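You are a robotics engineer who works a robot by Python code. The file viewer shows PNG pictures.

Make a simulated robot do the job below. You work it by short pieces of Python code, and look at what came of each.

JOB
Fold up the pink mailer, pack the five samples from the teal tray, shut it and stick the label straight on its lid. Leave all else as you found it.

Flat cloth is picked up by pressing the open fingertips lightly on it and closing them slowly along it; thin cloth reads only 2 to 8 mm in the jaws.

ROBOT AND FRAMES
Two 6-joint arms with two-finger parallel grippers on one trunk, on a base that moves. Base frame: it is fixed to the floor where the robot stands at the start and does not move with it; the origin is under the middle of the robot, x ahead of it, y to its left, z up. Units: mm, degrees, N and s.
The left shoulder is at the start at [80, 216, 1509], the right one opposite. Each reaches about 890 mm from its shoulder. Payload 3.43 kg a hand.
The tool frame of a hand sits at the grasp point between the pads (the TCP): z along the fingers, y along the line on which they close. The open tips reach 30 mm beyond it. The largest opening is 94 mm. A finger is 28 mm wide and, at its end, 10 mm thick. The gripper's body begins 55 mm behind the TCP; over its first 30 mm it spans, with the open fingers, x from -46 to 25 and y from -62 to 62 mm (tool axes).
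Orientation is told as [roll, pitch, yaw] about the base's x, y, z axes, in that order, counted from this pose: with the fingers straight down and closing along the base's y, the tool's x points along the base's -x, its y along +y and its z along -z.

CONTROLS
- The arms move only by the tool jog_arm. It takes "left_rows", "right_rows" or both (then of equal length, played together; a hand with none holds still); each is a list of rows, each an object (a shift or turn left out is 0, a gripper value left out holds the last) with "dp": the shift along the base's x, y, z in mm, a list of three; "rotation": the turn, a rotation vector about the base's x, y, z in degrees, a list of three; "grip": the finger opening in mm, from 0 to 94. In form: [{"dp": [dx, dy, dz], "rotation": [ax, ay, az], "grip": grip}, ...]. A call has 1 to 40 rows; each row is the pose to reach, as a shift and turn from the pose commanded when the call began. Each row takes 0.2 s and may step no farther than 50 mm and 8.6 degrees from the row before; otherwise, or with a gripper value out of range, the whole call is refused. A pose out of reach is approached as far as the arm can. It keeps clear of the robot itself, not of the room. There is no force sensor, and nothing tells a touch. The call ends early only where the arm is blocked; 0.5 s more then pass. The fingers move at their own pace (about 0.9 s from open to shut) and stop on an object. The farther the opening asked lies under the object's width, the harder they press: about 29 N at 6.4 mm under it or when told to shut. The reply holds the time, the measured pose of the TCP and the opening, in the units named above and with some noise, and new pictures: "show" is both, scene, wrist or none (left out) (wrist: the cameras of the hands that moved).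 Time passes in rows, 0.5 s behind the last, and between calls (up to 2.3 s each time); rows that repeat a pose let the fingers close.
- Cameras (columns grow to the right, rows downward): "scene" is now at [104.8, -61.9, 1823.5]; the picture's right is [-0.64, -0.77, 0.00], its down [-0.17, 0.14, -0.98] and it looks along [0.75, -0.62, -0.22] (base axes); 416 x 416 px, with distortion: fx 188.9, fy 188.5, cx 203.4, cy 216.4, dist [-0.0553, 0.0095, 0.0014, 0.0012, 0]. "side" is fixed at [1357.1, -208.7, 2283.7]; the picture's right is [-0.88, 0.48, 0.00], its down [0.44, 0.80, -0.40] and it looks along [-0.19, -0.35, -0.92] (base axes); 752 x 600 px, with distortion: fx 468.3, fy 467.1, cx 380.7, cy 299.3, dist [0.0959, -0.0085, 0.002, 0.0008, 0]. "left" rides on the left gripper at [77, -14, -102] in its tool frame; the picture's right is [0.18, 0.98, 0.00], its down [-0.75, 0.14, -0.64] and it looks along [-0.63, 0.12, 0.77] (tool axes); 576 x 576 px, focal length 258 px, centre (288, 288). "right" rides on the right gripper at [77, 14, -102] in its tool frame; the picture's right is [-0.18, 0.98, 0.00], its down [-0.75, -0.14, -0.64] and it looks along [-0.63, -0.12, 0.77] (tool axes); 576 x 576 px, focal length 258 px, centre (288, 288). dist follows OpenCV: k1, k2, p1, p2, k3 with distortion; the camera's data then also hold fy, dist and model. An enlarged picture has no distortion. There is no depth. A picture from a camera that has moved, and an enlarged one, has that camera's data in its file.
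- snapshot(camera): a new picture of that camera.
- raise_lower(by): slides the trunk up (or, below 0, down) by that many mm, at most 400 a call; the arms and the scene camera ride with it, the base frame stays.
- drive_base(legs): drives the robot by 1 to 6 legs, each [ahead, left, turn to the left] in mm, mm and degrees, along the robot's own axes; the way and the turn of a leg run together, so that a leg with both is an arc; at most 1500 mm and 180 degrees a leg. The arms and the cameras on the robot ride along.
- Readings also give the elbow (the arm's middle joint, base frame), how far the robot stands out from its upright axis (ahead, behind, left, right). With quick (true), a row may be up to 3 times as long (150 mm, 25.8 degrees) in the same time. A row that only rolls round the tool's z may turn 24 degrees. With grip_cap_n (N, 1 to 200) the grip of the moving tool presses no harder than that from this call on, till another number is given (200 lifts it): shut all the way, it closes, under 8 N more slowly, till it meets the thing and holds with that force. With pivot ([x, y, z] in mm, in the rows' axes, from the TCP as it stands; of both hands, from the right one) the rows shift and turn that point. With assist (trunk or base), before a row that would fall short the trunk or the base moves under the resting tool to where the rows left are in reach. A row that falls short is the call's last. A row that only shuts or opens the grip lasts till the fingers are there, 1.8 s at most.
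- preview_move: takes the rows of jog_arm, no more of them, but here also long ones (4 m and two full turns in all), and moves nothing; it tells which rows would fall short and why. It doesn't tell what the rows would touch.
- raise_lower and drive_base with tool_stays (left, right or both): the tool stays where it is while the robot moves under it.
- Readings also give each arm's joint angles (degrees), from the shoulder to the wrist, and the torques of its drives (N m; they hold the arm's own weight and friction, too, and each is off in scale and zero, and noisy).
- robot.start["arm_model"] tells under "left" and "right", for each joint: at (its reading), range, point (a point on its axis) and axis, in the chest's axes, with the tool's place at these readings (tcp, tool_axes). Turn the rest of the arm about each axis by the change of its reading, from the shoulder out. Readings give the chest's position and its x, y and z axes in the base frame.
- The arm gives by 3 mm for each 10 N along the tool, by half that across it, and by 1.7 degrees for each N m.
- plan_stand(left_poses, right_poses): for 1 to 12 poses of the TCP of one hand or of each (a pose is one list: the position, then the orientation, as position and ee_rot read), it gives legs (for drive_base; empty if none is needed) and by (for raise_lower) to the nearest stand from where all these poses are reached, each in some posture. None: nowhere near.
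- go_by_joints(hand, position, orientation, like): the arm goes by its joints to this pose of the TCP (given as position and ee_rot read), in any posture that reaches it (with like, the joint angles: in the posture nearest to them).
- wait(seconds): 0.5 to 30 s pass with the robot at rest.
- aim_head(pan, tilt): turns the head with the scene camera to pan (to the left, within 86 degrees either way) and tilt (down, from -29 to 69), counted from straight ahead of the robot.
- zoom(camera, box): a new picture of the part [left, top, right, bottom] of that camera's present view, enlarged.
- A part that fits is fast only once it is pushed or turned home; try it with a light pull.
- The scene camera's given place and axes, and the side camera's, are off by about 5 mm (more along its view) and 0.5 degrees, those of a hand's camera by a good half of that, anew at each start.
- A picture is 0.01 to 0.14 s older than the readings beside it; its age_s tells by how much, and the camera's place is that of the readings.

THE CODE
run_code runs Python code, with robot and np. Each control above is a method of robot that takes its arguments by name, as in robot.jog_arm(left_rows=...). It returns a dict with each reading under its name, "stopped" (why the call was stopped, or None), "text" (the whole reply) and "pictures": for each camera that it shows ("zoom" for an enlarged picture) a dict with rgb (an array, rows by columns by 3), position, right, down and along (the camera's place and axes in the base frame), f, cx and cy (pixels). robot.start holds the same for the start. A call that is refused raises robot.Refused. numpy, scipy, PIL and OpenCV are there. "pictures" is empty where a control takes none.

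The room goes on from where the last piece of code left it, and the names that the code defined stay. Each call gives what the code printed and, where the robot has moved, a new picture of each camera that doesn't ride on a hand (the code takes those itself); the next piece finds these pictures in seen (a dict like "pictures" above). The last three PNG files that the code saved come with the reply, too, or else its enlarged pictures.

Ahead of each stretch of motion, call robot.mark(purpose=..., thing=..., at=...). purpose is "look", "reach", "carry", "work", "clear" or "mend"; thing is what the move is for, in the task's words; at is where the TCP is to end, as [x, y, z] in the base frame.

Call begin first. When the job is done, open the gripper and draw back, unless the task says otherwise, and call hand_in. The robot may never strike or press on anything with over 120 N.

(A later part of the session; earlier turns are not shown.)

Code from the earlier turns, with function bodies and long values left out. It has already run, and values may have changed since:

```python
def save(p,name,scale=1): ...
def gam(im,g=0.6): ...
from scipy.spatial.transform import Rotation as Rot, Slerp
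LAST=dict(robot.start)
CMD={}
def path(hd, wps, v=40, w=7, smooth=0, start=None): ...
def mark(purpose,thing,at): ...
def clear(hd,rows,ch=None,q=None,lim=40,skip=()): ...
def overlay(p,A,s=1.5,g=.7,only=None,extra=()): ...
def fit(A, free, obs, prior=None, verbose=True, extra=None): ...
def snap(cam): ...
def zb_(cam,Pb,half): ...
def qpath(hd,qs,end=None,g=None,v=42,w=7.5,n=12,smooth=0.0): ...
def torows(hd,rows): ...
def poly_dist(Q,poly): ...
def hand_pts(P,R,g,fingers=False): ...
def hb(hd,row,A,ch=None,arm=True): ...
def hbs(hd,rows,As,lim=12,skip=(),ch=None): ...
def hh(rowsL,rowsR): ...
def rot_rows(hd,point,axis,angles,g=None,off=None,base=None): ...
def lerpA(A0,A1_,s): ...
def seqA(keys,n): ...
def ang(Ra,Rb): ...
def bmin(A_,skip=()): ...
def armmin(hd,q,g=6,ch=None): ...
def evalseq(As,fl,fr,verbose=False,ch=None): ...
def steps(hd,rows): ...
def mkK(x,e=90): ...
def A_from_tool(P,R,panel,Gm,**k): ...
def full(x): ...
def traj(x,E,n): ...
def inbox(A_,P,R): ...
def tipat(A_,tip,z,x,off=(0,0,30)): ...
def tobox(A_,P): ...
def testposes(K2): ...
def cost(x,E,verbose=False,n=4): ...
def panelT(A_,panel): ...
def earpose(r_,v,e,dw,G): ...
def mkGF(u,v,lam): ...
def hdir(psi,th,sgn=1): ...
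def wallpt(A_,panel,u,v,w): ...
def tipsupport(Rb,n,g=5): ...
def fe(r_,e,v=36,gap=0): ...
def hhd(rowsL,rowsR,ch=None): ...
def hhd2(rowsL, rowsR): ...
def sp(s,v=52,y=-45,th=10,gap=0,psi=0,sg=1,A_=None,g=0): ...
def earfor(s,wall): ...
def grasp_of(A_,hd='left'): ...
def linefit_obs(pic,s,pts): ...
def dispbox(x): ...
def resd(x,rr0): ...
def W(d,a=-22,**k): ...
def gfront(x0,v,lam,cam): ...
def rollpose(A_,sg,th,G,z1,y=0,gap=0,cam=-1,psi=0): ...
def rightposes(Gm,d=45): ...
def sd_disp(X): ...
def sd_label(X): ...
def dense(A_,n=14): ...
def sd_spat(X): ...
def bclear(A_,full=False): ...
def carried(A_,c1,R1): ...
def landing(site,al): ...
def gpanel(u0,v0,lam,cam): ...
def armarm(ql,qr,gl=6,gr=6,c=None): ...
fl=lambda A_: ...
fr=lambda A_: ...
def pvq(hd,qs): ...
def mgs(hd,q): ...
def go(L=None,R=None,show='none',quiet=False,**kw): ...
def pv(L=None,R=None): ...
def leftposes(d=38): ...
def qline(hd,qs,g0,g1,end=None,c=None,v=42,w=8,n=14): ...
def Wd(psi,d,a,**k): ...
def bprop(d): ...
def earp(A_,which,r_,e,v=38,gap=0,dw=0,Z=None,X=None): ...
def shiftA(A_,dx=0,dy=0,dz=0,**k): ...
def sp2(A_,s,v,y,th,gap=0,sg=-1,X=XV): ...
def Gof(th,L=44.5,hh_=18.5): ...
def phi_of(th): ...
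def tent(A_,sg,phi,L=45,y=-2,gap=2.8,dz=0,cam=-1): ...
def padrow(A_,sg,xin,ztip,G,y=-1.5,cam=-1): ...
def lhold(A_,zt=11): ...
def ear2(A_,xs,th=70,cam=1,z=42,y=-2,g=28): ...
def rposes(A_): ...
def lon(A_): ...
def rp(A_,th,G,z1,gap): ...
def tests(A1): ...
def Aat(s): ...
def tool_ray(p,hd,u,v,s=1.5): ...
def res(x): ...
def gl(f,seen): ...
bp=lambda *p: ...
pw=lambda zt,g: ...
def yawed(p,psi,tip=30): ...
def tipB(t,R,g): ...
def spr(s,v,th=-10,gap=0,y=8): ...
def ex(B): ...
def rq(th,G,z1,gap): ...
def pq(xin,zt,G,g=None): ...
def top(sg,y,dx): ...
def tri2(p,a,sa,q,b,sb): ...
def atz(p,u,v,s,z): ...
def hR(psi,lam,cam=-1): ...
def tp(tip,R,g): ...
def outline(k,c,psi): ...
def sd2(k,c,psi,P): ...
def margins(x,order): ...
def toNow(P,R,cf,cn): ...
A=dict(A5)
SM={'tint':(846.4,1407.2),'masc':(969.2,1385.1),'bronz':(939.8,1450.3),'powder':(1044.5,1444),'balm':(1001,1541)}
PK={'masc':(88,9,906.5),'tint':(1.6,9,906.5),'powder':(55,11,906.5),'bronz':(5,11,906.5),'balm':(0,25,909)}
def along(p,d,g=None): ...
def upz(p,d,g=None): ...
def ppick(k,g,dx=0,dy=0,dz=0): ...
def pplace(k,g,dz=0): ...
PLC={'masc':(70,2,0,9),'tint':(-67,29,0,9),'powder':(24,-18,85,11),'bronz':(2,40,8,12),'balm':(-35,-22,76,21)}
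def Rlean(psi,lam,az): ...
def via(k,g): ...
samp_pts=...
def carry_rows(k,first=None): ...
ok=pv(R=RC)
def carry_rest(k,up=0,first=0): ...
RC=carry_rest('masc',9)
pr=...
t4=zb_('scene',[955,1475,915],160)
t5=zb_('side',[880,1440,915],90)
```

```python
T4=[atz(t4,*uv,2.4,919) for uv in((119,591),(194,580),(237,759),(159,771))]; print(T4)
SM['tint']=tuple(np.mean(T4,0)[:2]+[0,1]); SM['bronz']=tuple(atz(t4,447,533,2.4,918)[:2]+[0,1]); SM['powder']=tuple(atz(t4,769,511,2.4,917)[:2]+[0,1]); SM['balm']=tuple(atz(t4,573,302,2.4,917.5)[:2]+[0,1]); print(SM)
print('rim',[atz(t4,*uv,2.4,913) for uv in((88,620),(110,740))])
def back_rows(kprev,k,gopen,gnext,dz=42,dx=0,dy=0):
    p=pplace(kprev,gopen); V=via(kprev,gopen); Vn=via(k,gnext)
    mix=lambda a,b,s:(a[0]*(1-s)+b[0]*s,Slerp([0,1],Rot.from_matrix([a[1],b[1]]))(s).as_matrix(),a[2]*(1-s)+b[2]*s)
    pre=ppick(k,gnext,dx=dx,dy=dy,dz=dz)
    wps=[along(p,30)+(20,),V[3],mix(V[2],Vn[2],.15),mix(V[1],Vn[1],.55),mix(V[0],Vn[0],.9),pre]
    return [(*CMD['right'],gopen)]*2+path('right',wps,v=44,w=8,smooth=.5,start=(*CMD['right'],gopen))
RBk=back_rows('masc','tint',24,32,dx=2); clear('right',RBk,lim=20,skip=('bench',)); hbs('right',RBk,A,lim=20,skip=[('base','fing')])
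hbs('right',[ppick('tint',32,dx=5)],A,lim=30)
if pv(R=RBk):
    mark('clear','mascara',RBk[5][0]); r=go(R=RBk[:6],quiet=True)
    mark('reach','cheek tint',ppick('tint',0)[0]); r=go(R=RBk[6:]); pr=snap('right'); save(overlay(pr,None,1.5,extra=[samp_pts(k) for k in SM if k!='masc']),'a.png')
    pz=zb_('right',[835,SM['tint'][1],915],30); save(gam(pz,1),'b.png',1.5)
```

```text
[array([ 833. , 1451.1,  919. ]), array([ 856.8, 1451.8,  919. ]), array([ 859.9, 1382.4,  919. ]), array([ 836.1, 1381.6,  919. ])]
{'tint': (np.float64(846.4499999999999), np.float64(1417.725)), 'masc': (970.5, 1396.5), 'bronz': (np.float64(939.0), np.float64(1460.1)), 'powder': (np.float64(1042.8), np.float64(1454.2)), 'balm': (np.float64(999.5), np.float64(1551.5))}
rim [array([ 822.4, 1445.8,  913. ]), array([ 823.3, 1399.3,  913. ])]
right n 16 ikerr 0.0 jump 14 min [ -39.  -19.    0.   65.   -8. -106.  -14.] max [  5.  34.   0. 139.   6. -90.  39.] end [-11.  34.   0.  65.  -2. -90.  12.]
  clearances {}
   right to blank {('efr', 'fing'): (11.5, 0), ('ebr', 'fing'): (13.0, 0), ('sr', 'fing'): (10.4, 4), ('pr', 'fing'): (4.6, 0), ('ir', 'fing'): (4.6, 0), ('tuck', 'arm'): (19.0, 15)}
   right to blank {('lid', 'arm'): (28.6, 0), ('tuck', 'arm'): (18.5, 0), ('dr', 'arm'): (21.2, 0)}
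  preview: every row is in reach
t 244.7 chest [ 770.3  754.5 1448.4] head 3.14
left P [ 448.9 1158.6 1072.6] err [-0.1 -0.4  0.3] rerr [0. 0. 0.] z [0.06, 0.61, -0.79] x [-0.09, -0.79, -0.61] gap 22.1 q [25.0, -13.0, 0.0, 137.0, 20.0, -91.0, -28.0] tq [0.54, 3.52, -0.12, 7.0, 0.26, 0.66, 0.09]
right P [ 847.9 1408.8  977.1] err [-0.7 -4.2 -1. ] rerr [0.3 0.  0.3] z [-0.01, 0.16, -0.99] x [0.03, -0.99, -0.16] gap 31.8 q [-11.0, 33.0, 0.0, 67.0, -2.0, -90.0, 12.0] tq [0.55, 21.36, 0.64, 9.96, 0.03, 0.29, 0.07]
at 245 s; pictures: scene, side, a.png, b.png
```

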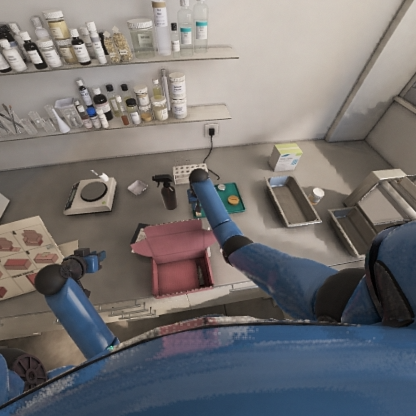

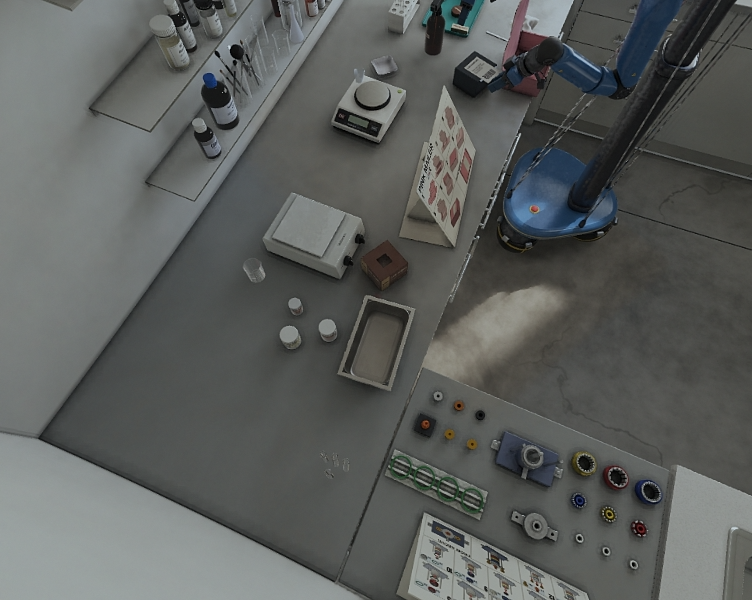

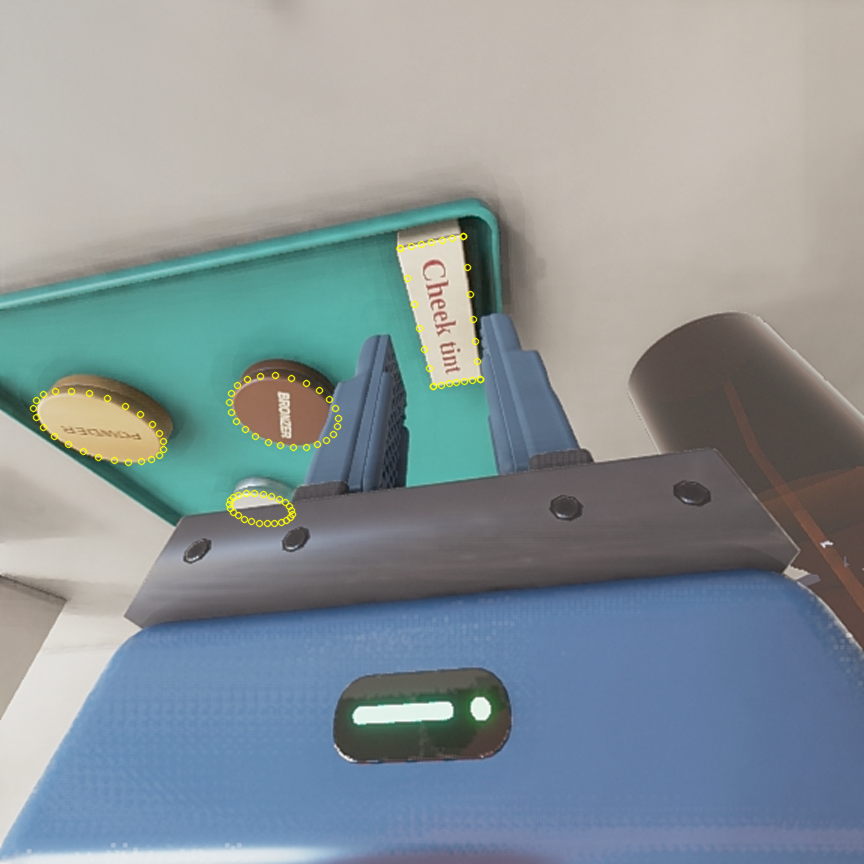

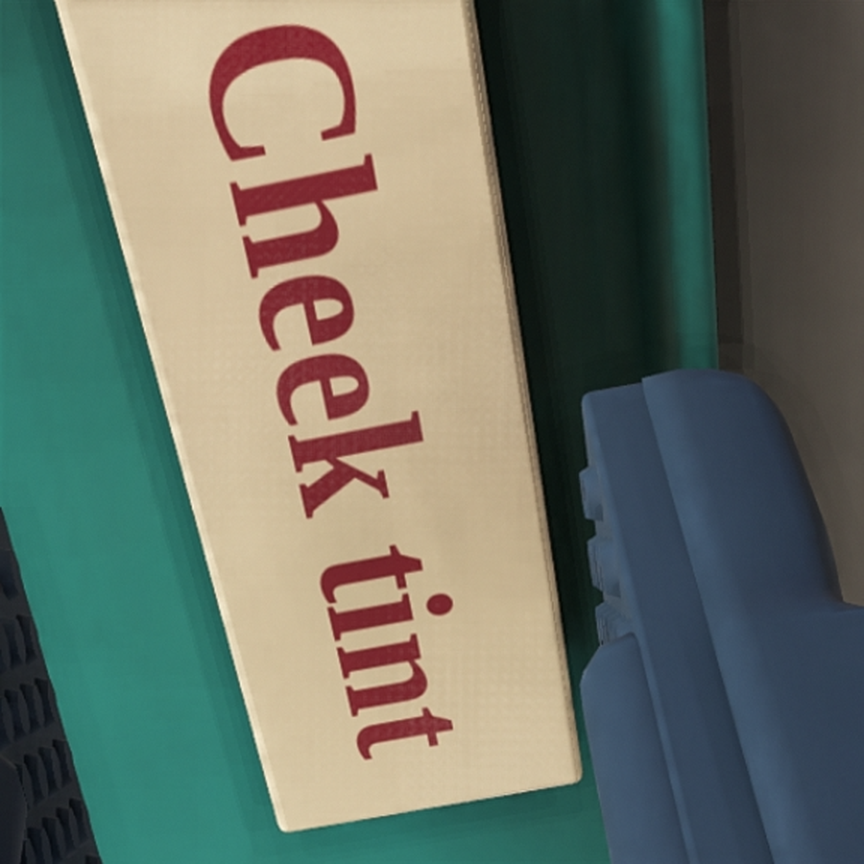

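```python
PK['tint']=(1.6,9,908.5)
rows=[ppick('tint',32,dx=2.8,dy=3,dz=24),ppick('tint',32,dx=2.8,dy=3,dz=12),ppick('tint',32,dx=3.2,dy=3,dz=8.5),ppick('tint',32,dx=6.5,dy=3,dz=8),ppick('tint',32,dx=7,dy=3,dz=4),ppick('tint',32,dx=7,dy=3,dz=0),ppick('tint',0,dx=6,dy=3,dz=0)]
rows+=[rows[-1]]
r=go(R=rows); pr=snap('right'); save(gam(pr,.8),'a.png',1.5)
```

```text
t 246.8 chest [ 770.6  753.9 1448.6] head 3.14
left P [ 449.1 1158.2 1072.9] err [ 0.1 -0.8  0.6] rerr [ 0.1 -0.  -0. ] z [0.06, 0.61, -0.79] x [-0.09, -0.78, -0.61] gap 22.1 q [25.0, -13.0, 0.0, 137.0, 20.0, -91.0, -28.0] tq [0.58, 3.13, -0.08, 6.47, 0.2, 0.65, 0.07]
right P [ 853.2 1413.9  937.5] err [ 0.6 -2.1 -0.6] rerr [0.4 0.  0.3] z [-0.01, 0.16, -0.99] x [0.03, -0.99, -0.16] gap 23.3 q [-10.0, 34.0, 0.0, 58.0, -2.0, -82.0, 12.0] tq [0.38, 21.07, 0.53, 9.81, 0.01, 0.38, 0.07]
at 247 s; pictures: scene, side, a.png
```

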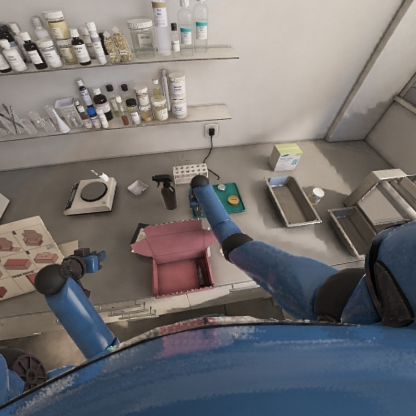

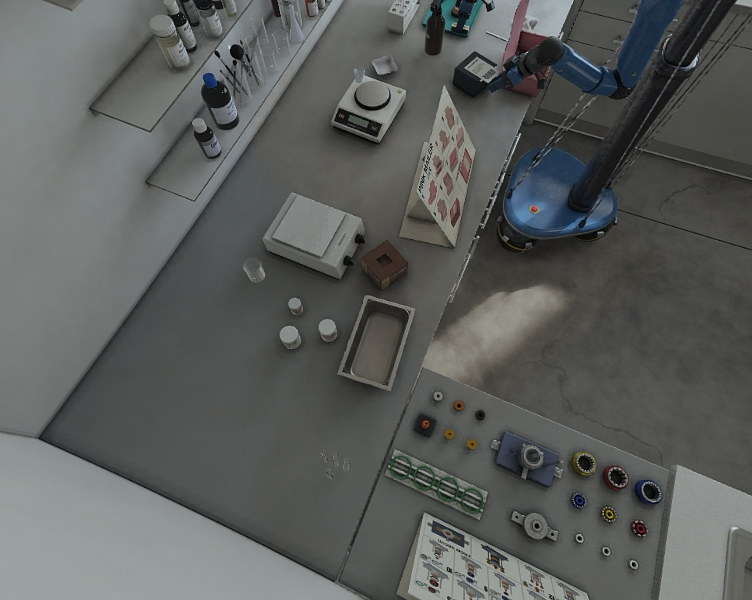

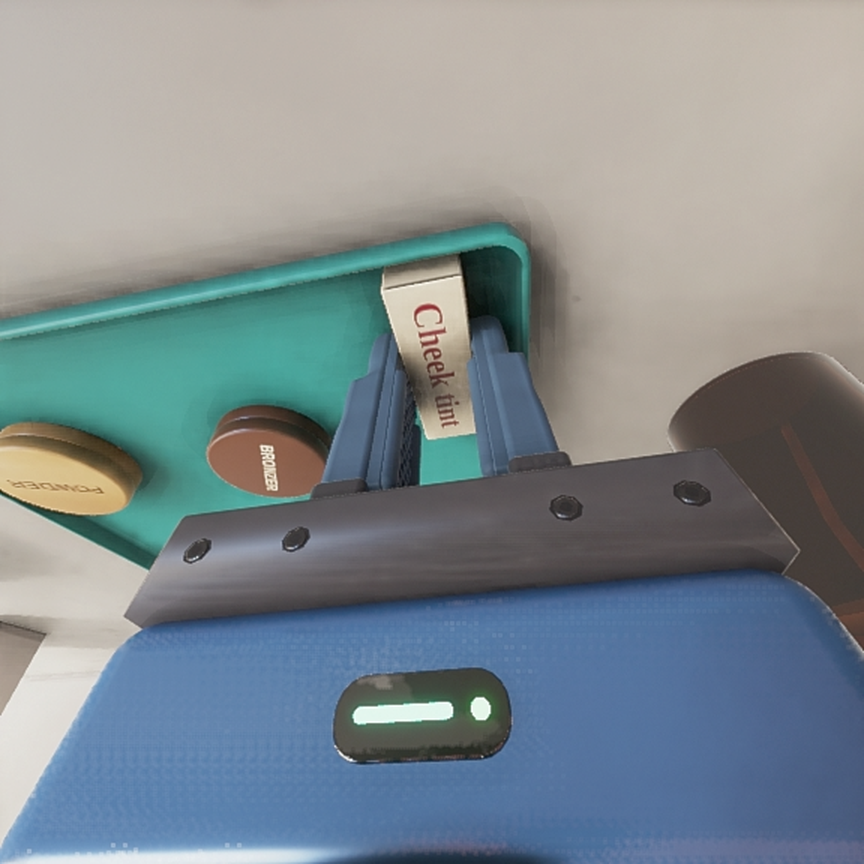

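```python
def carry_all(k,up=4,dy=2):
    P_,R_=CMD['right']; V=[upz(p,up) for p in via(k,0)]
    return path('right',[(P_+[0,dy,22],R_,0,14),(P_+[6,-6,52],R_,0,28)]+V+[along(pplace(k,0),30)+(28,),pplace(k,0)+(12,)],v=42,w=8,smooth=.45)
RC=carry_all('tint'); clear('right',RC,lim=20,skip=('tray','bench')); hbs('right',[(a,b,24) for a,b,_ in RC],A,lim=14,skip=[('base','fing')])
if pv(R=RC):
    mark('carry','cheek tint',RC[-1][0]); r=go(R=RC); pr=snap('right'); save(overlay(pr,A,1.5,only=['base','front','back']),'a.png')
```

```text
right n 23 ikerr 0.0 jump 11 min [ -52.  -18.    0.   59.  -12. -109.   -1.] max [  5.  34.   0. 140.   7. -85.  51.] end [ -49.    7.    0.   98.   -7. -100.   51.]
  clearances {}
   right to blank {('pl', 'fing'): (7.7, 22), ('il', 'fing'): (7.6, 22), ('ebl', 'fing'): (12.4, 22)}
  preview: every row is in reach
t 251.8 chest [ 770.7  754.  1448.6] head 3.14
left P [ 449.2 1158.2 1072.9] err [ 0.2 -0.8  0.6] rerr [0.  0.1 0.1] z [0.05, 0.61, -0.79] x [-0.09, -0.79, -0.61] gap 22.1 q [25.0, -13.0, 0.0, 137.0, 20.0, -91.0, -28.0] tq [0.08, 3.22, 0.09, 6.84, 0.17, 0.7, 0.08]
right P [ 665.7 1119.3  939.6] err [-0.3 -0.7  0.5] rerr [ 0.1 -0.3 -0.1] z [0.0, 0.16, -0.99] x [0.0, -0.99, -0.16] gap 23.3 q [-50.0, 7.0, 0.0, 98.0, -8.0, -100.0, 51.0] tq [0.73, 12.18, 0.72, 10.36, -0.03, 0.28, 0.03]
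at 252 s; pictures: scene, side, a.png
```

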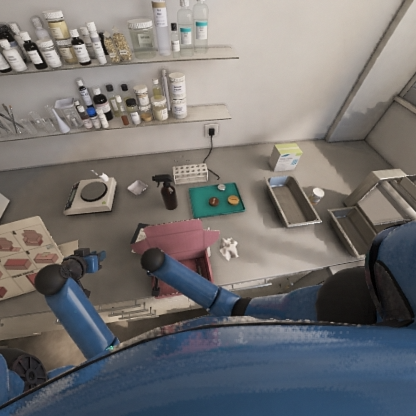

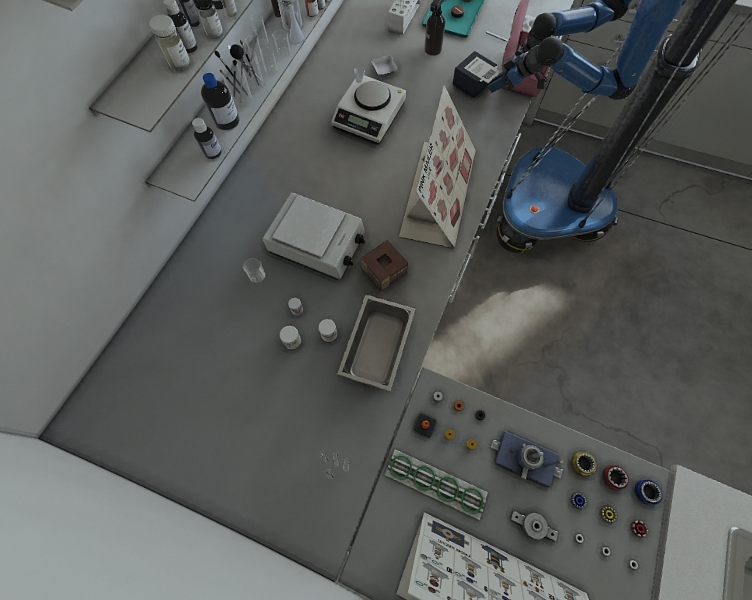

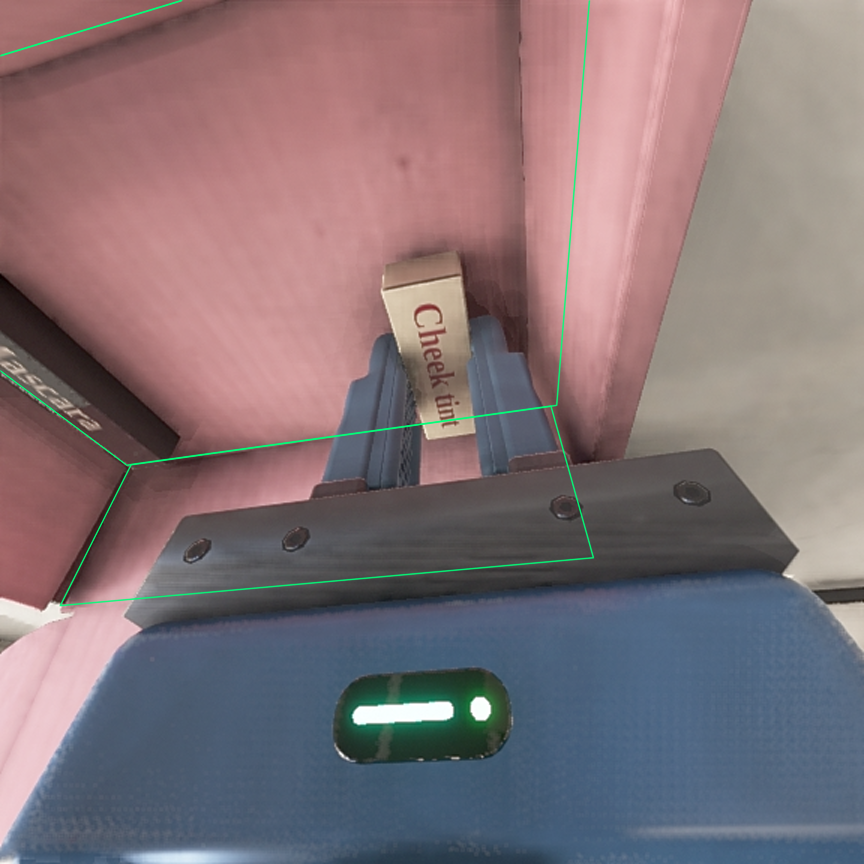

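```python
PK['powder']=(78,11,907.5); PK['bronz']=(5,11,907.5)
RBk=back_rows('tint','powder',29,76,dy=1); RBk=[(a,b,g if i>7 else 29) for i,(a,b,g) in enumerate(RBk)]
clear('right',RBk,lim=20,skip=('bench',)); hbs('right',RBk,A,lim=15,skip=[('base','fing')])
if pv(R=RBk):
    mark('clear','cheek tint',RBk[5][0]); r=go(R=RBk[:6],quiet=True)
    mark('reach','powder',ppick('powder',0)[0]); r=go(R=RBk[6:]); pr=snap('right'); save(overlay(pr,None,1.5,extra=[samp_pts(k) for k in('powder','bronz','balm')]),'a.png')
    pb=zb_('scene',inbox(A,[0,0,40],np.eye(3))[0],150); save(overlay(pb,A,2.4,only=['base','front','lid']),'b.png')
```

```text
right n 22 ikerr 0.0 jump 24 min [ -52.  -19.    0.   39.  -12. -108.  -89.] max [ 13.  48.   0. 139.  11. -87.  51.] end [ 13.  48.   0.  39.  11. -87. -89.]
  clearances {}
   right to blank {('ebl', 'fing'): (9.9, 0), ('sl', 'fing'): (12.1, 0), ('pl', 'fing'): (5.2, 0), ('il', 'fing'): (5.1, 0)}
  preview: every row is in reach
t 257.8 chest [ 771.8  754.7 1447.4] head 3.14
left P [ 449.9 1158.8 1073. ] err [ 0.9 -0.2  0.7] rerr [0.  0.1 0.2] z [0.05, 0.61, -0.79] x [-0.09, -0.79, -0.61] gap 22.1 q [25.0, -13.0, 0.0, 137.0, 20.0, -91.0, -28.0] tq [0.34, 4.57, 0.08, 6.79, 0.21, 0.58, 0.11]
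right P [1047.3 1451.   979.4] err [-1.1 -3.   0.5] rerr [-0.2  0.3  0.2] z [-0.19, 0.03, -0.98] x [0.96, -0.2, -0.19] gap 76.0 q [13.0, 48.0, 0.0, 40.0, 11.0, -87.0, -88.0] tq [0.04, 23.83, 0.58, 10.01, 0.24, 0.1, 0.11]
at 258 s; pictures: scene, side, a.png, b.png
```

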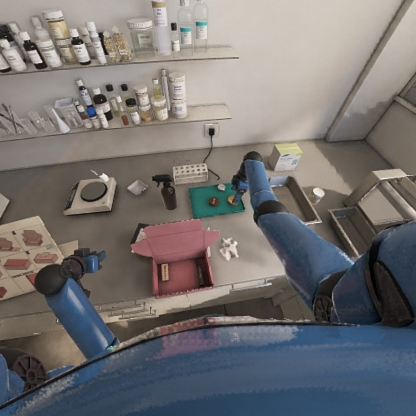

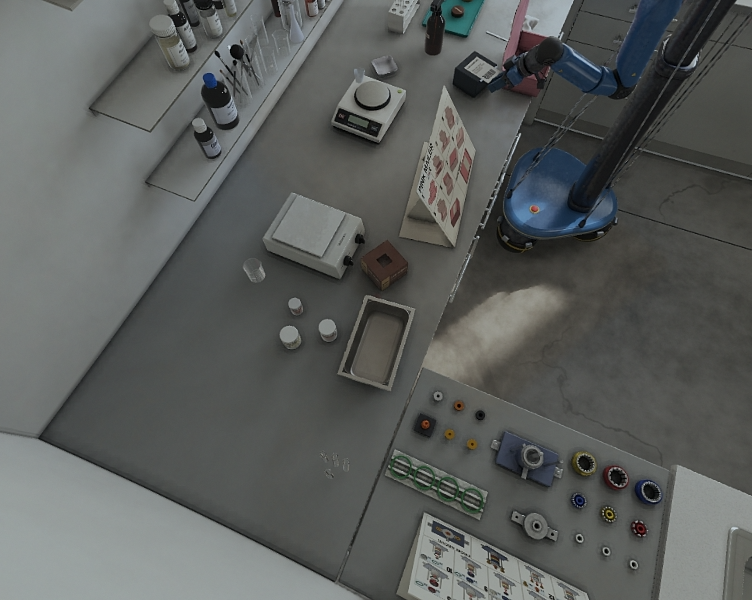

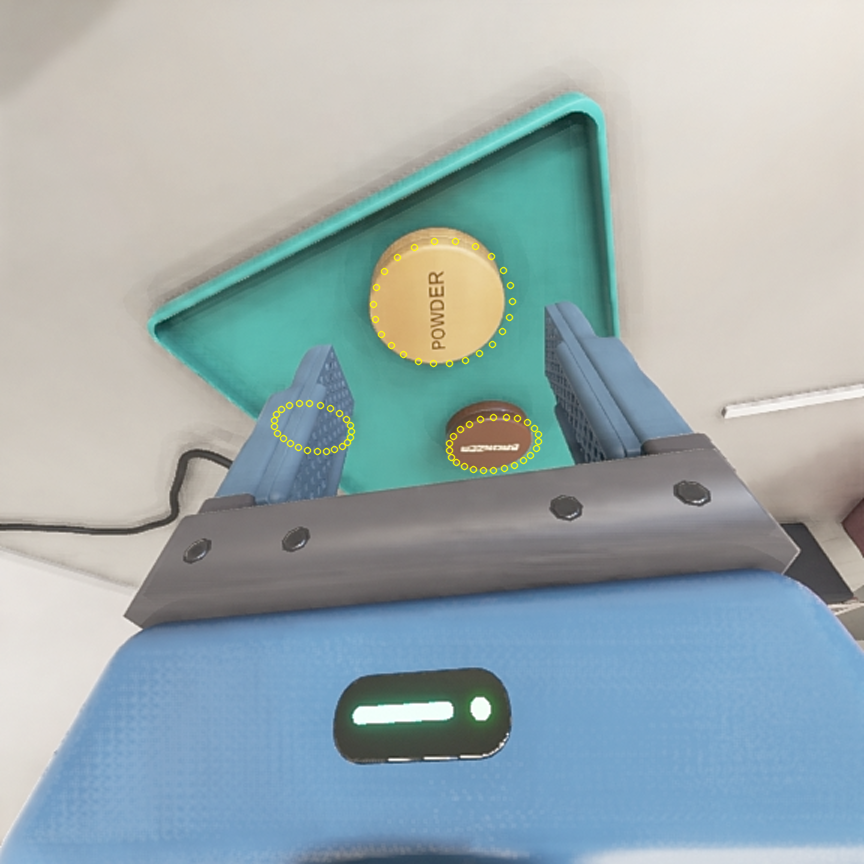

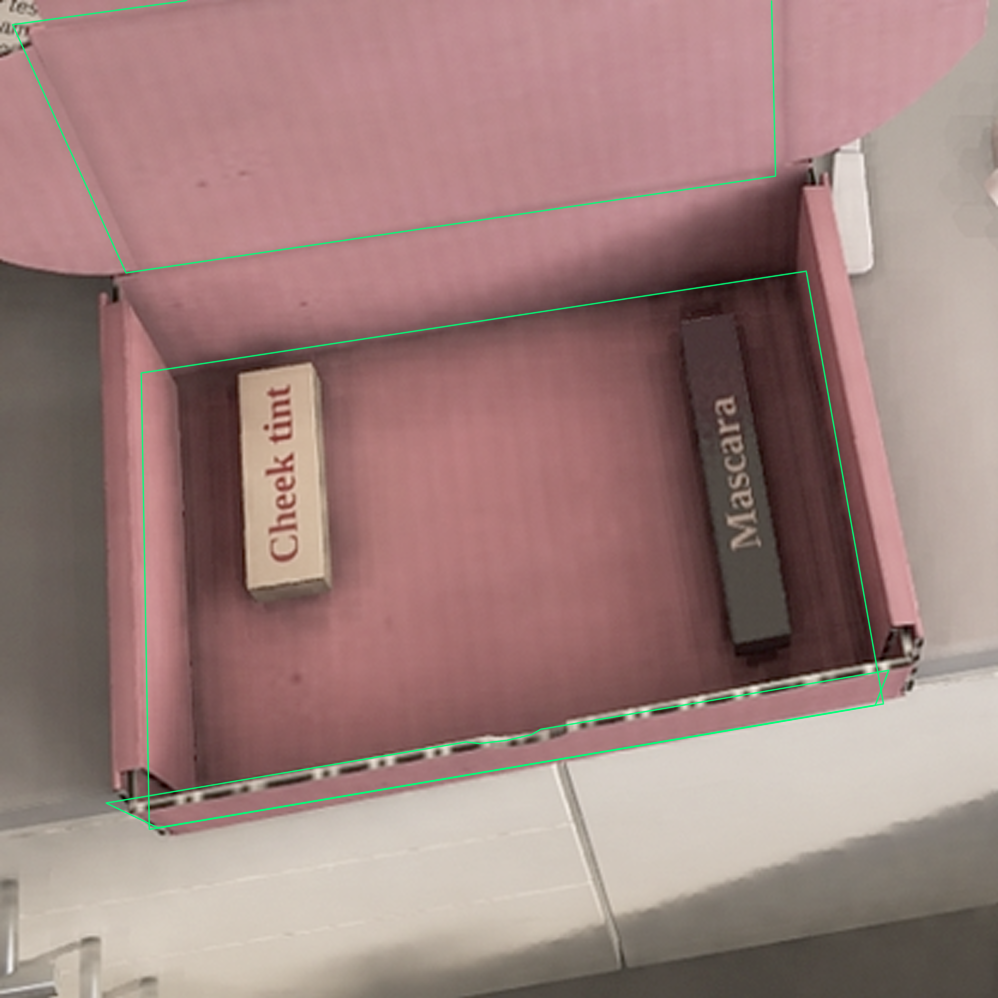

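```python
obs=[(pb,2.4,134,812,'front',110,70.6),(pb,2.4,909,659,'front',-110,70.6),(pb,2.4,810,166,'back',110,70.6),(pb,2.4,116,281,'back',-110,70.6),
     (pb,2.4,102,297,'sl',73,73),(pb,2.4,114,785,'sl',-73,73),(pb,2.4,921,637,'sr',73,73),(pb,2.4,828,177,'sr',-73,73),(pb,2.4,908,694,'base',113,-73)]
A=fit(A,['x','y','rz','f','b'],obs)
print('tint',[tobox(A,atz(pb,*uv,2.4,920)).round() for uv in((239,372),(312,363),(326,577),(249,588))])
print('masc',[tobox(A,atz(pb,*uv,2.4,919)).round() for uv in((682,320),(735,314),(788,635),(734,643))])
print('spat',[atz(pb,*uv,2.4,903) for uv in((849,273),(873,270))])
SM['powder']=(1043.0,1455.5)
rows=path('right',[ppick('powder',76,dy=2.5,dx=.8,dz=12),ppick('powder',74,dy=2.5,dx=.8,dz=0)+(8,)],v=18)+[ppick('powder',0,dy=2.5,dx=.8)]*2
r=go(R=rows); pr=snap('right'); save(gam(pr,.8),'a.png',1.5)
```

```text
{'x': 739.0, 'y': 1095.4, 'rz': 1.4, 'f': 84.6, 'b': 85.5} res [0.7 1.2 0.3 0.4 1.5 2.2 0.9 2.6 1.2]
tint [array([-82.,  61.,  19.]), array([-58.,  60.,  19.]), array([-59.,  -9.,  19.]), array([-83.,  -8.,  19.])]
masc [array([63., 53., 18.]), array([81., 52., 18.]), array([ 79., -52.,  18.]), array([ 62., -51.,  18.])]
spat [array([ 859.7, 1164.3,  903. ]), array([ 868. , 1164.1,  903. ])]
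t 260.4 chest [ 771.   753.2 1447.7] head 3.14
left P [ 448.2 1157.6 1071. ] err [-0.8 -1.4 -1.3] rerr [0.  0.1 0.2] z [0.05, 0.61, -0.79] x [-0.09, -0.79, -0.61] gap 22.1 q [25.0, -13.0, 0.0, 137.0, 20.0, -91.0, -28.0] tq [0.3, 3.82, 0.26, 7.13, 0.22, 0.66, 0.12]
right P [1048.2 1455.2  936.8] err [-1.2 -1.6 -0.1] rerr [0.2 0.2 0.1] z [-0.19, 0.04, -0.98] x [0.96, -0.2, -0.19] gap 55.9 q [13.0, 58.0, 0.0, 10.0, 12.0, -69.0, -92.0] tq [0.55, 25.5, 0.63, 8.27, 0.21, 0.2, 0.04]
at 260 s; pictures: scene, side, a.png
```

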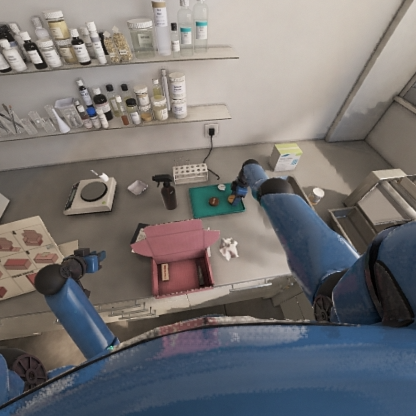

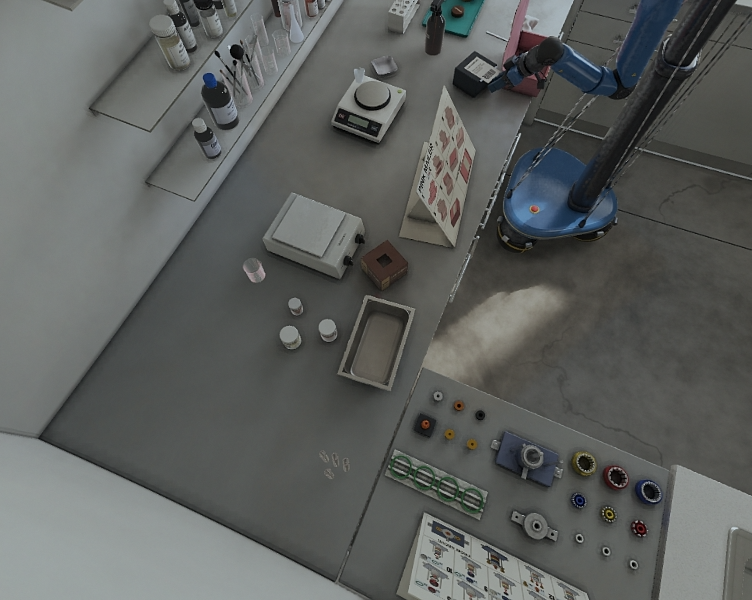

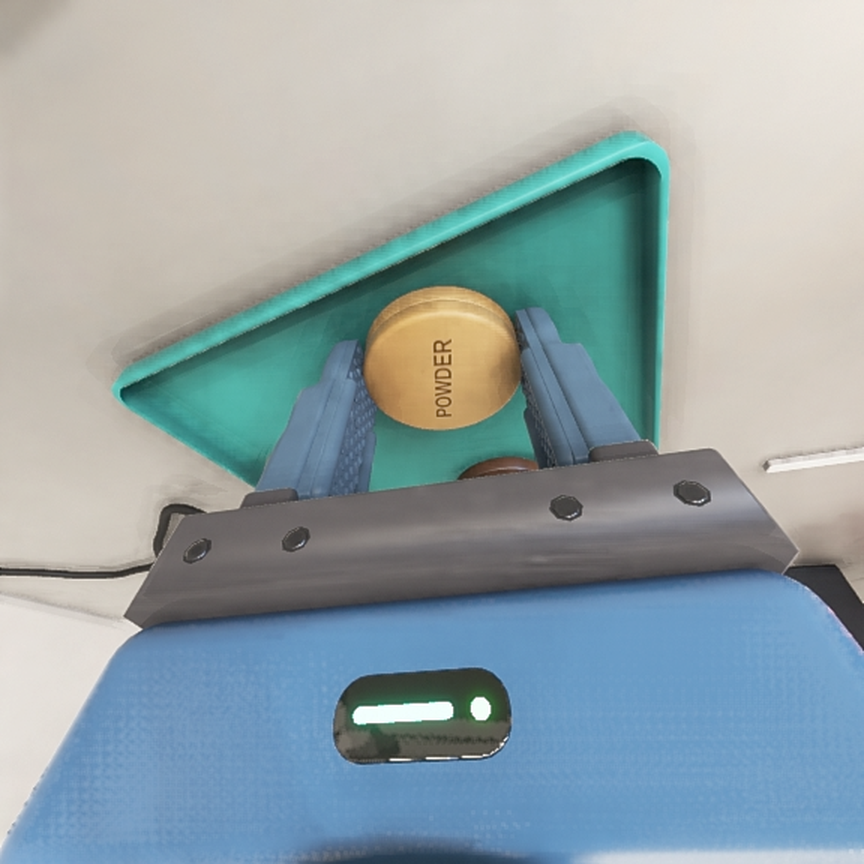

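```python
def via(k,g):
    p0,p1=PK[k][0],PLC[k][2]; m=lambda s:p0+(p1-p0)*s; x,y=inbox(A,[*PLC[k][:2],0],np.eye(3))[0][:2]
    return [tp([988,1295,980],Rlean(m(.3),13,m(.3)*.5),g),tp([984,1185,998],Rlean(m(.6),18,15),g),tp([890,1108,1003],Rlean(m(.9),19,35),g),tp([x+(16 if p1>45 else 1),y-(14 if p1<45 else -2),994],Rlean(p1,max(17,PLC[k][3]),p1*.85+4),g)]
PLC['powder']=(26,-17,86,11)
def carry_all(k,up=4,dy=2):
    P_,R_=CMD['right']; V=[upz(p,up) for p in via(k,0)]
    return path('right',[(P_+[0,dy,20],R_,0,14),(P_+[-2,-22,46],R_,0,28)]+V+[along(pplace(k,0),34)+(28,),pplace(k,0)+(12,)],v=42,w=8,smooth=.45)
RC=carry_all('powder',dy=-7); clear('right',RC,lim=20,skip=('tray','bench')); hbs('right',[(a,b,57) for a,b,_ in RC],A,lim=14,skip=[('base','fing')])
if pv(R=RC):
    mark('carry','powder',RC[-1][0]); r=go(R=RC); pr=snap('right'); save(overlay(pr,A,1.5,only=['base','front','back']),'a.png')
```

```text
right n 20 ikerr 0.0 jump 18 min [ -33.  -18.    0.   29.    7. -109.  -90.] max [ 13.  51.   0. 140.  12. -79. -49.] end [-33. -10.   0. 116.   9. -99. -49.]
  clearances {}
   right to blank {('front', 'fing'): (12.0, 19)}
  preview: every row is in reach
t 264.9 chest [ 770.9  753.5 1447.9] head 3.14
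left P [ 448.1 1157.9 1070.9] err [-0.9 -1.1 -1.4] rerr [0.  0.1 0.2] z [0.05, 0.61, -0.79] x [-0.09, -0.79, -0.61] gap 22.1 q [25.0, -13.0, 0.0, 137.0, 20.0, -91.0, -28.0] tq [0.52, 3.11, 0.23, 7.24, 0.22, 0.61, 0.04]
right P [ 770.9 1076.9  937. ] err [-0.2 -1.9 -0.9] rerr [ 0.1  0.5 -0.1] z [-0.2, 0.01, -0.98] x [0.98, -0.05, -0.2] gap 55.9 q [-34.0, -11.0, 0.0, 117.0, 9.0, -99.0, -49.0] tq [0.67, 7.23, 0.5, 9.86, 0.29, 0.32, 0.04]
at 265 s; pictures: scene, side, a.png
```

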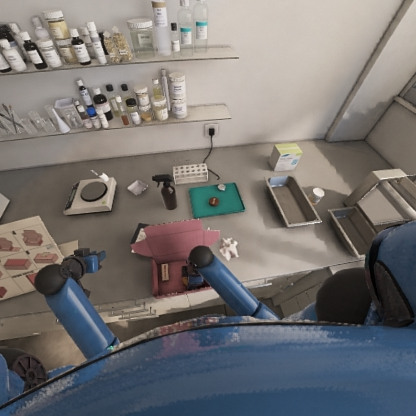

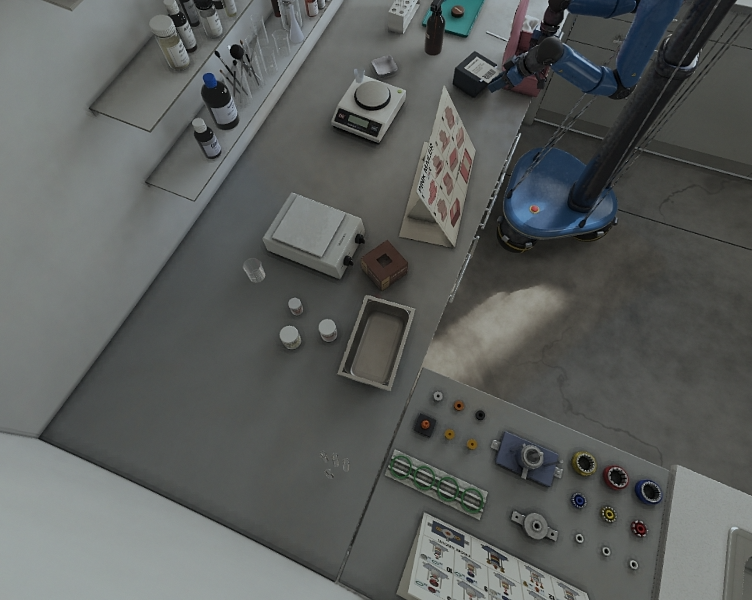

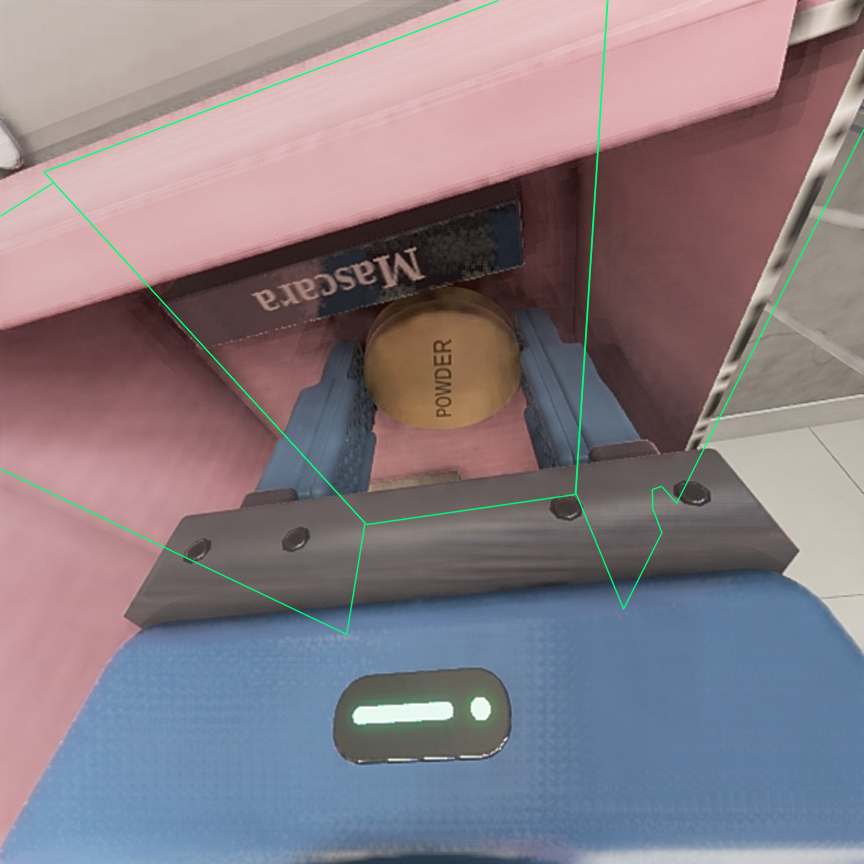

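```python
PK['bronz']=(3,12,907.5); PLC['bronz']=(2,40,8,12)
def back_rows(kprev,k,gopen,gnext,dz=42,dx=0,dy=0):
    p=pplace(kprev,gopen); V=via(kprev,gopen); Vn=via(k,gnext)
    mix=lambda a,b,s:(a[0]*(1-s)+b[0]*s,Slerp([0,1],Rot.from_matrix([a[1],b[1]]))(s).as_matrix(),a[2]*(1-s)+b[2]*s)
    pre=ppick(k,gnext,dx=dx,dy=dy,dz=dz)
    wps=[along(p,34)+(20,),V[3]+(30,),mix(V[2],Vn[2],.15),mix(V[1],Vn[1],.55),mix(V[0],Vn[0],.9),pre]
    rows=[(*CMD['right'],gopen)]*2+path('right',wps,v=44,w=8,smooth=.4,start=(*CMD['right'],gopen))
    return [(a,b,gnext if i>8 else gopen) for i,(a,b,g) in enumerate(rows)]
RBk=back_rows('powder','bronz',64,74,dy=2)
clear('right',RBk,lim=20,skip=('bench',)); hbs('right',RBk,A,lim=15,skip=[('base','fing')])
if pv(R=RBk):
    mark('clear','powder',RBk[5][0]); r=go(R=RBk[:6],quiet=True)
    mark('reach','bronzer',ppick('bronz',0)[0]); r=go(R=RBk[6:]); pr=snap('right'); save(overlay(pr,None,1.5,extra=[samp_pts(k) for k in('bronz','balm')]),'a.png')
    pb=zb_('scene',inbox(A,[0,0,40],np.eye(3))[0],150); save(overlay(pb,A,2.4,only=['base','front','lid']),'b.png')
```

```text
right n 20 ikerr 0.0 jump 15 min [ -33.  -19.    0.   58.   -0. -108.  -56.] max [  7.  38.   0. 140.  11. -84.   1.] end [ -1.  38.   0.  58.  -0. -84.   1.]
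  clearances {}
   right to blank {('front', 'fing'): (8.5, 1)}
  preview: every row is in reach
t 270.5 chest [ 770.9  753.4 1447.9] head 3.14
left P [ 448.1 1157.8 1070.9] err [-0.9 -1.2 -1.4] rerr [0.  0.1 0.2] z [0.05, 0.61, -0.79] x [-0.09, -0.79, -0.61] gap 22.1 q [25.0, -13.0, 0.0, 137.0, 20.0, -91.0, -28.0] tq [0.27, 3.43, 0.15, 6.76, 0.29, 0.54, 0.12]
right P [ 937.7 1452.5  978.7] err [-1.6 -3.4 -0.1] rerr [-0. -0.  0.] z [-0.01, 0.21, -0.98] x [0.05, -0.98, -0.21] gap 73.6 q [-1.0, 37.0, 0.0, 60.0, -0.0, -84.0, 1.0] tq [1.09, 22.31, 0.74, 9.69, 0.11, 0.42, -0.01]
at 270 s; pictures: scene, side, a.png, b.png
```

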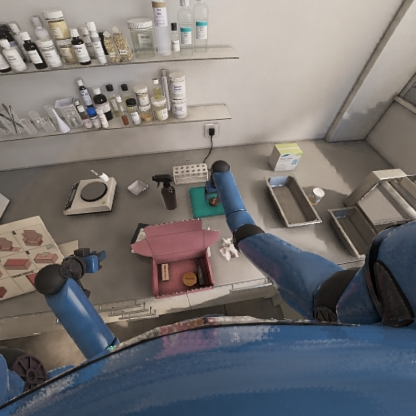

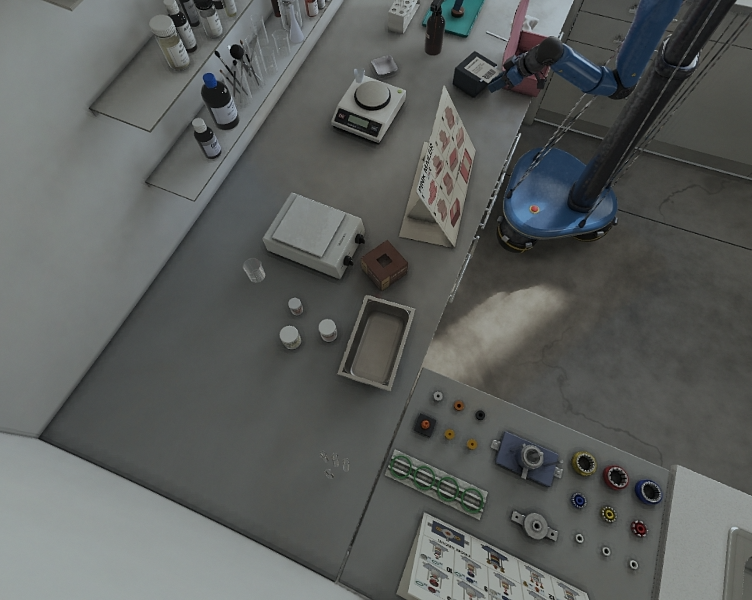

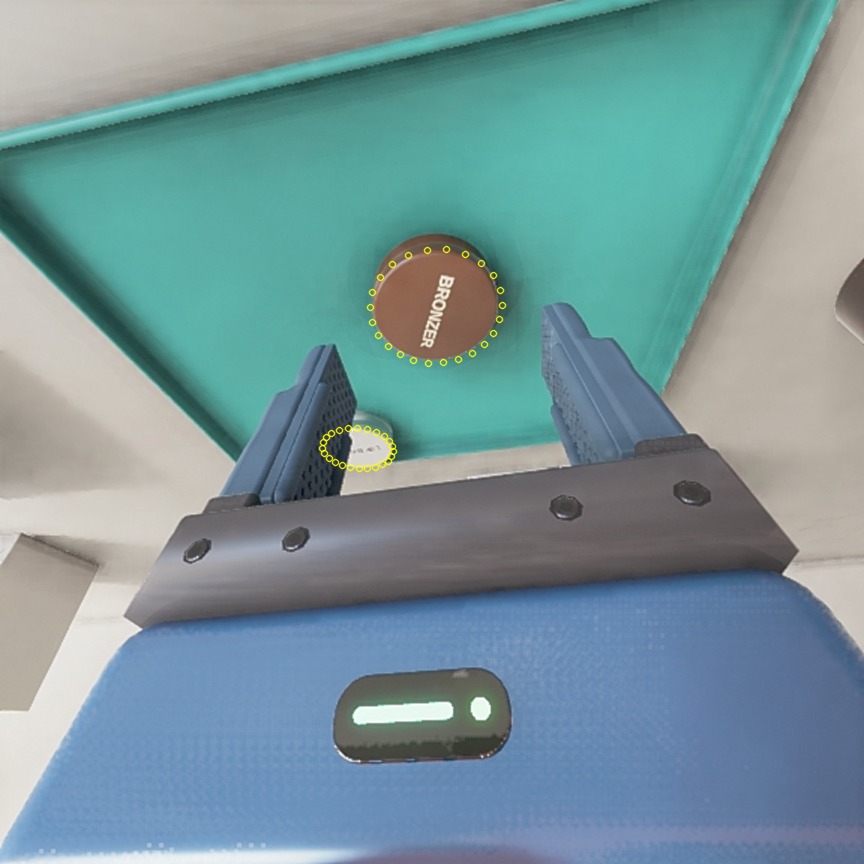

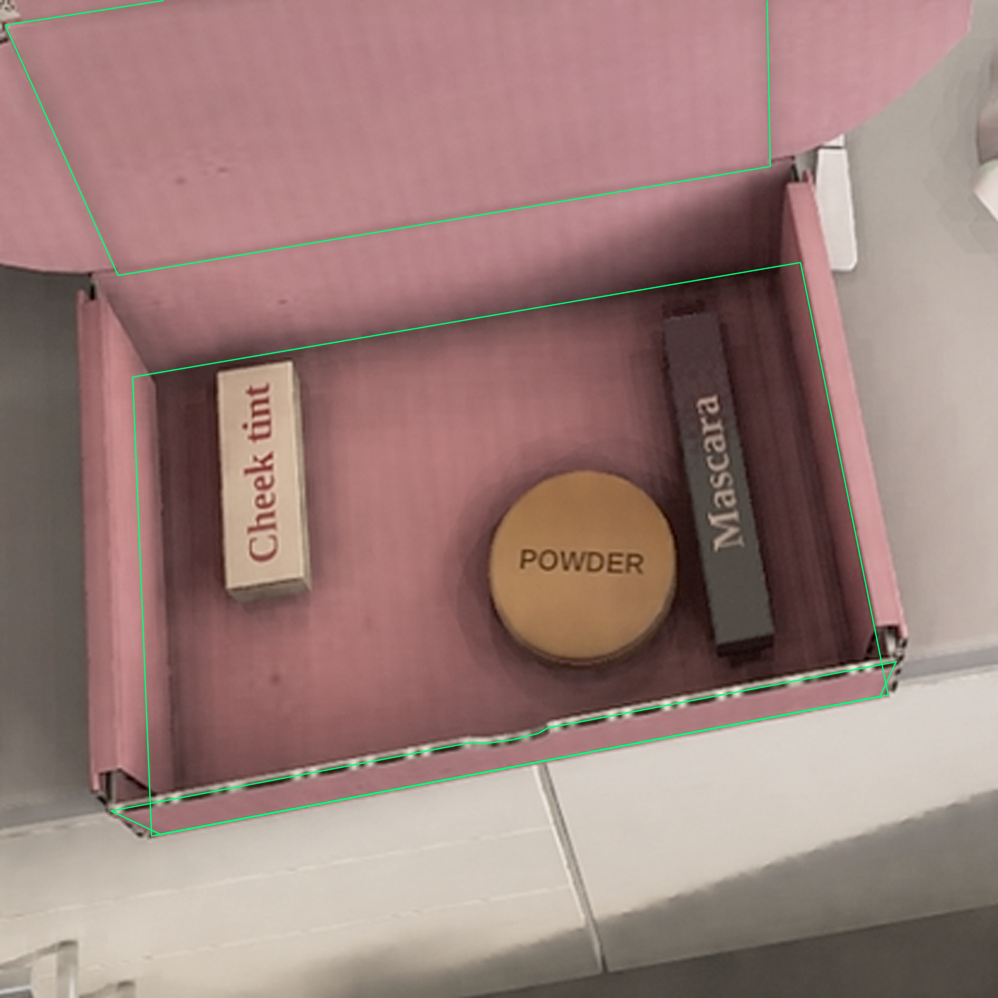

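```python
rows=path('right',[ppick('bronz',73,dy=2.5,dx=1.2,dz=12),ppick('bronz',70,dy=2.5,dx=1.2,dz=0)+(8,)],v=18)+[ppick('bronz',0,dy=2.5,dx=1.2)]*2
r=go(R=rows); g=LAST['right_finger_gap']
PLC['bronz']=(0,39.5,8,12)
if 50<g<59:
    RC=carry_all('bronz',dy=-5); clear('right',RC,lim=20,skip=('tray','bench')); hbs('right',[(a,b,55) for a,b,_ in RC],A,lim=14,skip=[('base','fing')])
    if pv(R=RC):
        mark('carry','bronzer',RC[-1][0]); r=go(R=RC)
pr=snap('right'); save(overlay(pr,A,1.5,only=['base','front','back']),'a.png')
```

```text
t 273.9 chest [ 771.   753.2 1447.9] head 3.14
left P [ 448.1 1157.7 1071. ] err [-0.9 -1.3 -1.3] rerr [0.  0.1 0.2] z [0.05, 0.61, -0.79] x [-0.09, -0.79, -0.61] gap 22.1 q [25.0, -13.0, 0.0, 137.0, 20.0, -91.0, -28.0] tq [0.59, 3.38, 0.17, 6.29, 0.16, 0.62, 0.1]
right P [ 940.1 1455.   936.7] err [-0.4 -1.4 -0.1] rerr [-0. -0.  0.] z [-0.01, 0.21, -0.98] x [0.05, -0.98, -0.21] gap 52.3 q [-1.0, 38.0, 0.0, 50.0, -0.0, -76.0, 1.0] tq [0.57, 21.84, 0.6, 9.44, 0.01, 0.31, 0.02]
right n 21 ikerr 0.0 jump 12 min [ -43.  -18.    0.   54.  -10. -108.   -7.] max [  7.  37.   0. 140.   7. -79.  34.] end [-41.  -2.   0. 109.  -7. -96.  34.]
  clearances {}
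   right to blank {}
  preview: every row is in reach
t 278.5 chest [ 771.2  753.4 1447.9] head 3.14
left P [ 448.3 1157.8 1071. ] err [-0.7 -1.2 -1.3] rerr [0.  0.1 0.2] z [0.05, 0.61, -0.79] x [-0.09, -0.79, -0.61] gap 22.1 q [25.0, -13.0, 0.0, 137.0, 20.0, -91.0, -28.0] tq [0.41, 3.54, -0.05, 7.02, 0.22, 0.68, 0.1]
right P [ 738.  1128.9  938.1] err [-1.   0.1  0.3] rerr [ 0.1 -0.1 -0. ] z [-0.03, 0.21, -0.98] x [0.16, -0.96, -0.21] gap 52.3 q [-41.0, -2.0, 0.0, 109.0, -7.0, -96.0, 34.0] tq [-0.06, 9.29, 0.66, 10.51, -0.06, 0.37, 0.12]
at 278 s; pictures: scene, side, a.png
```

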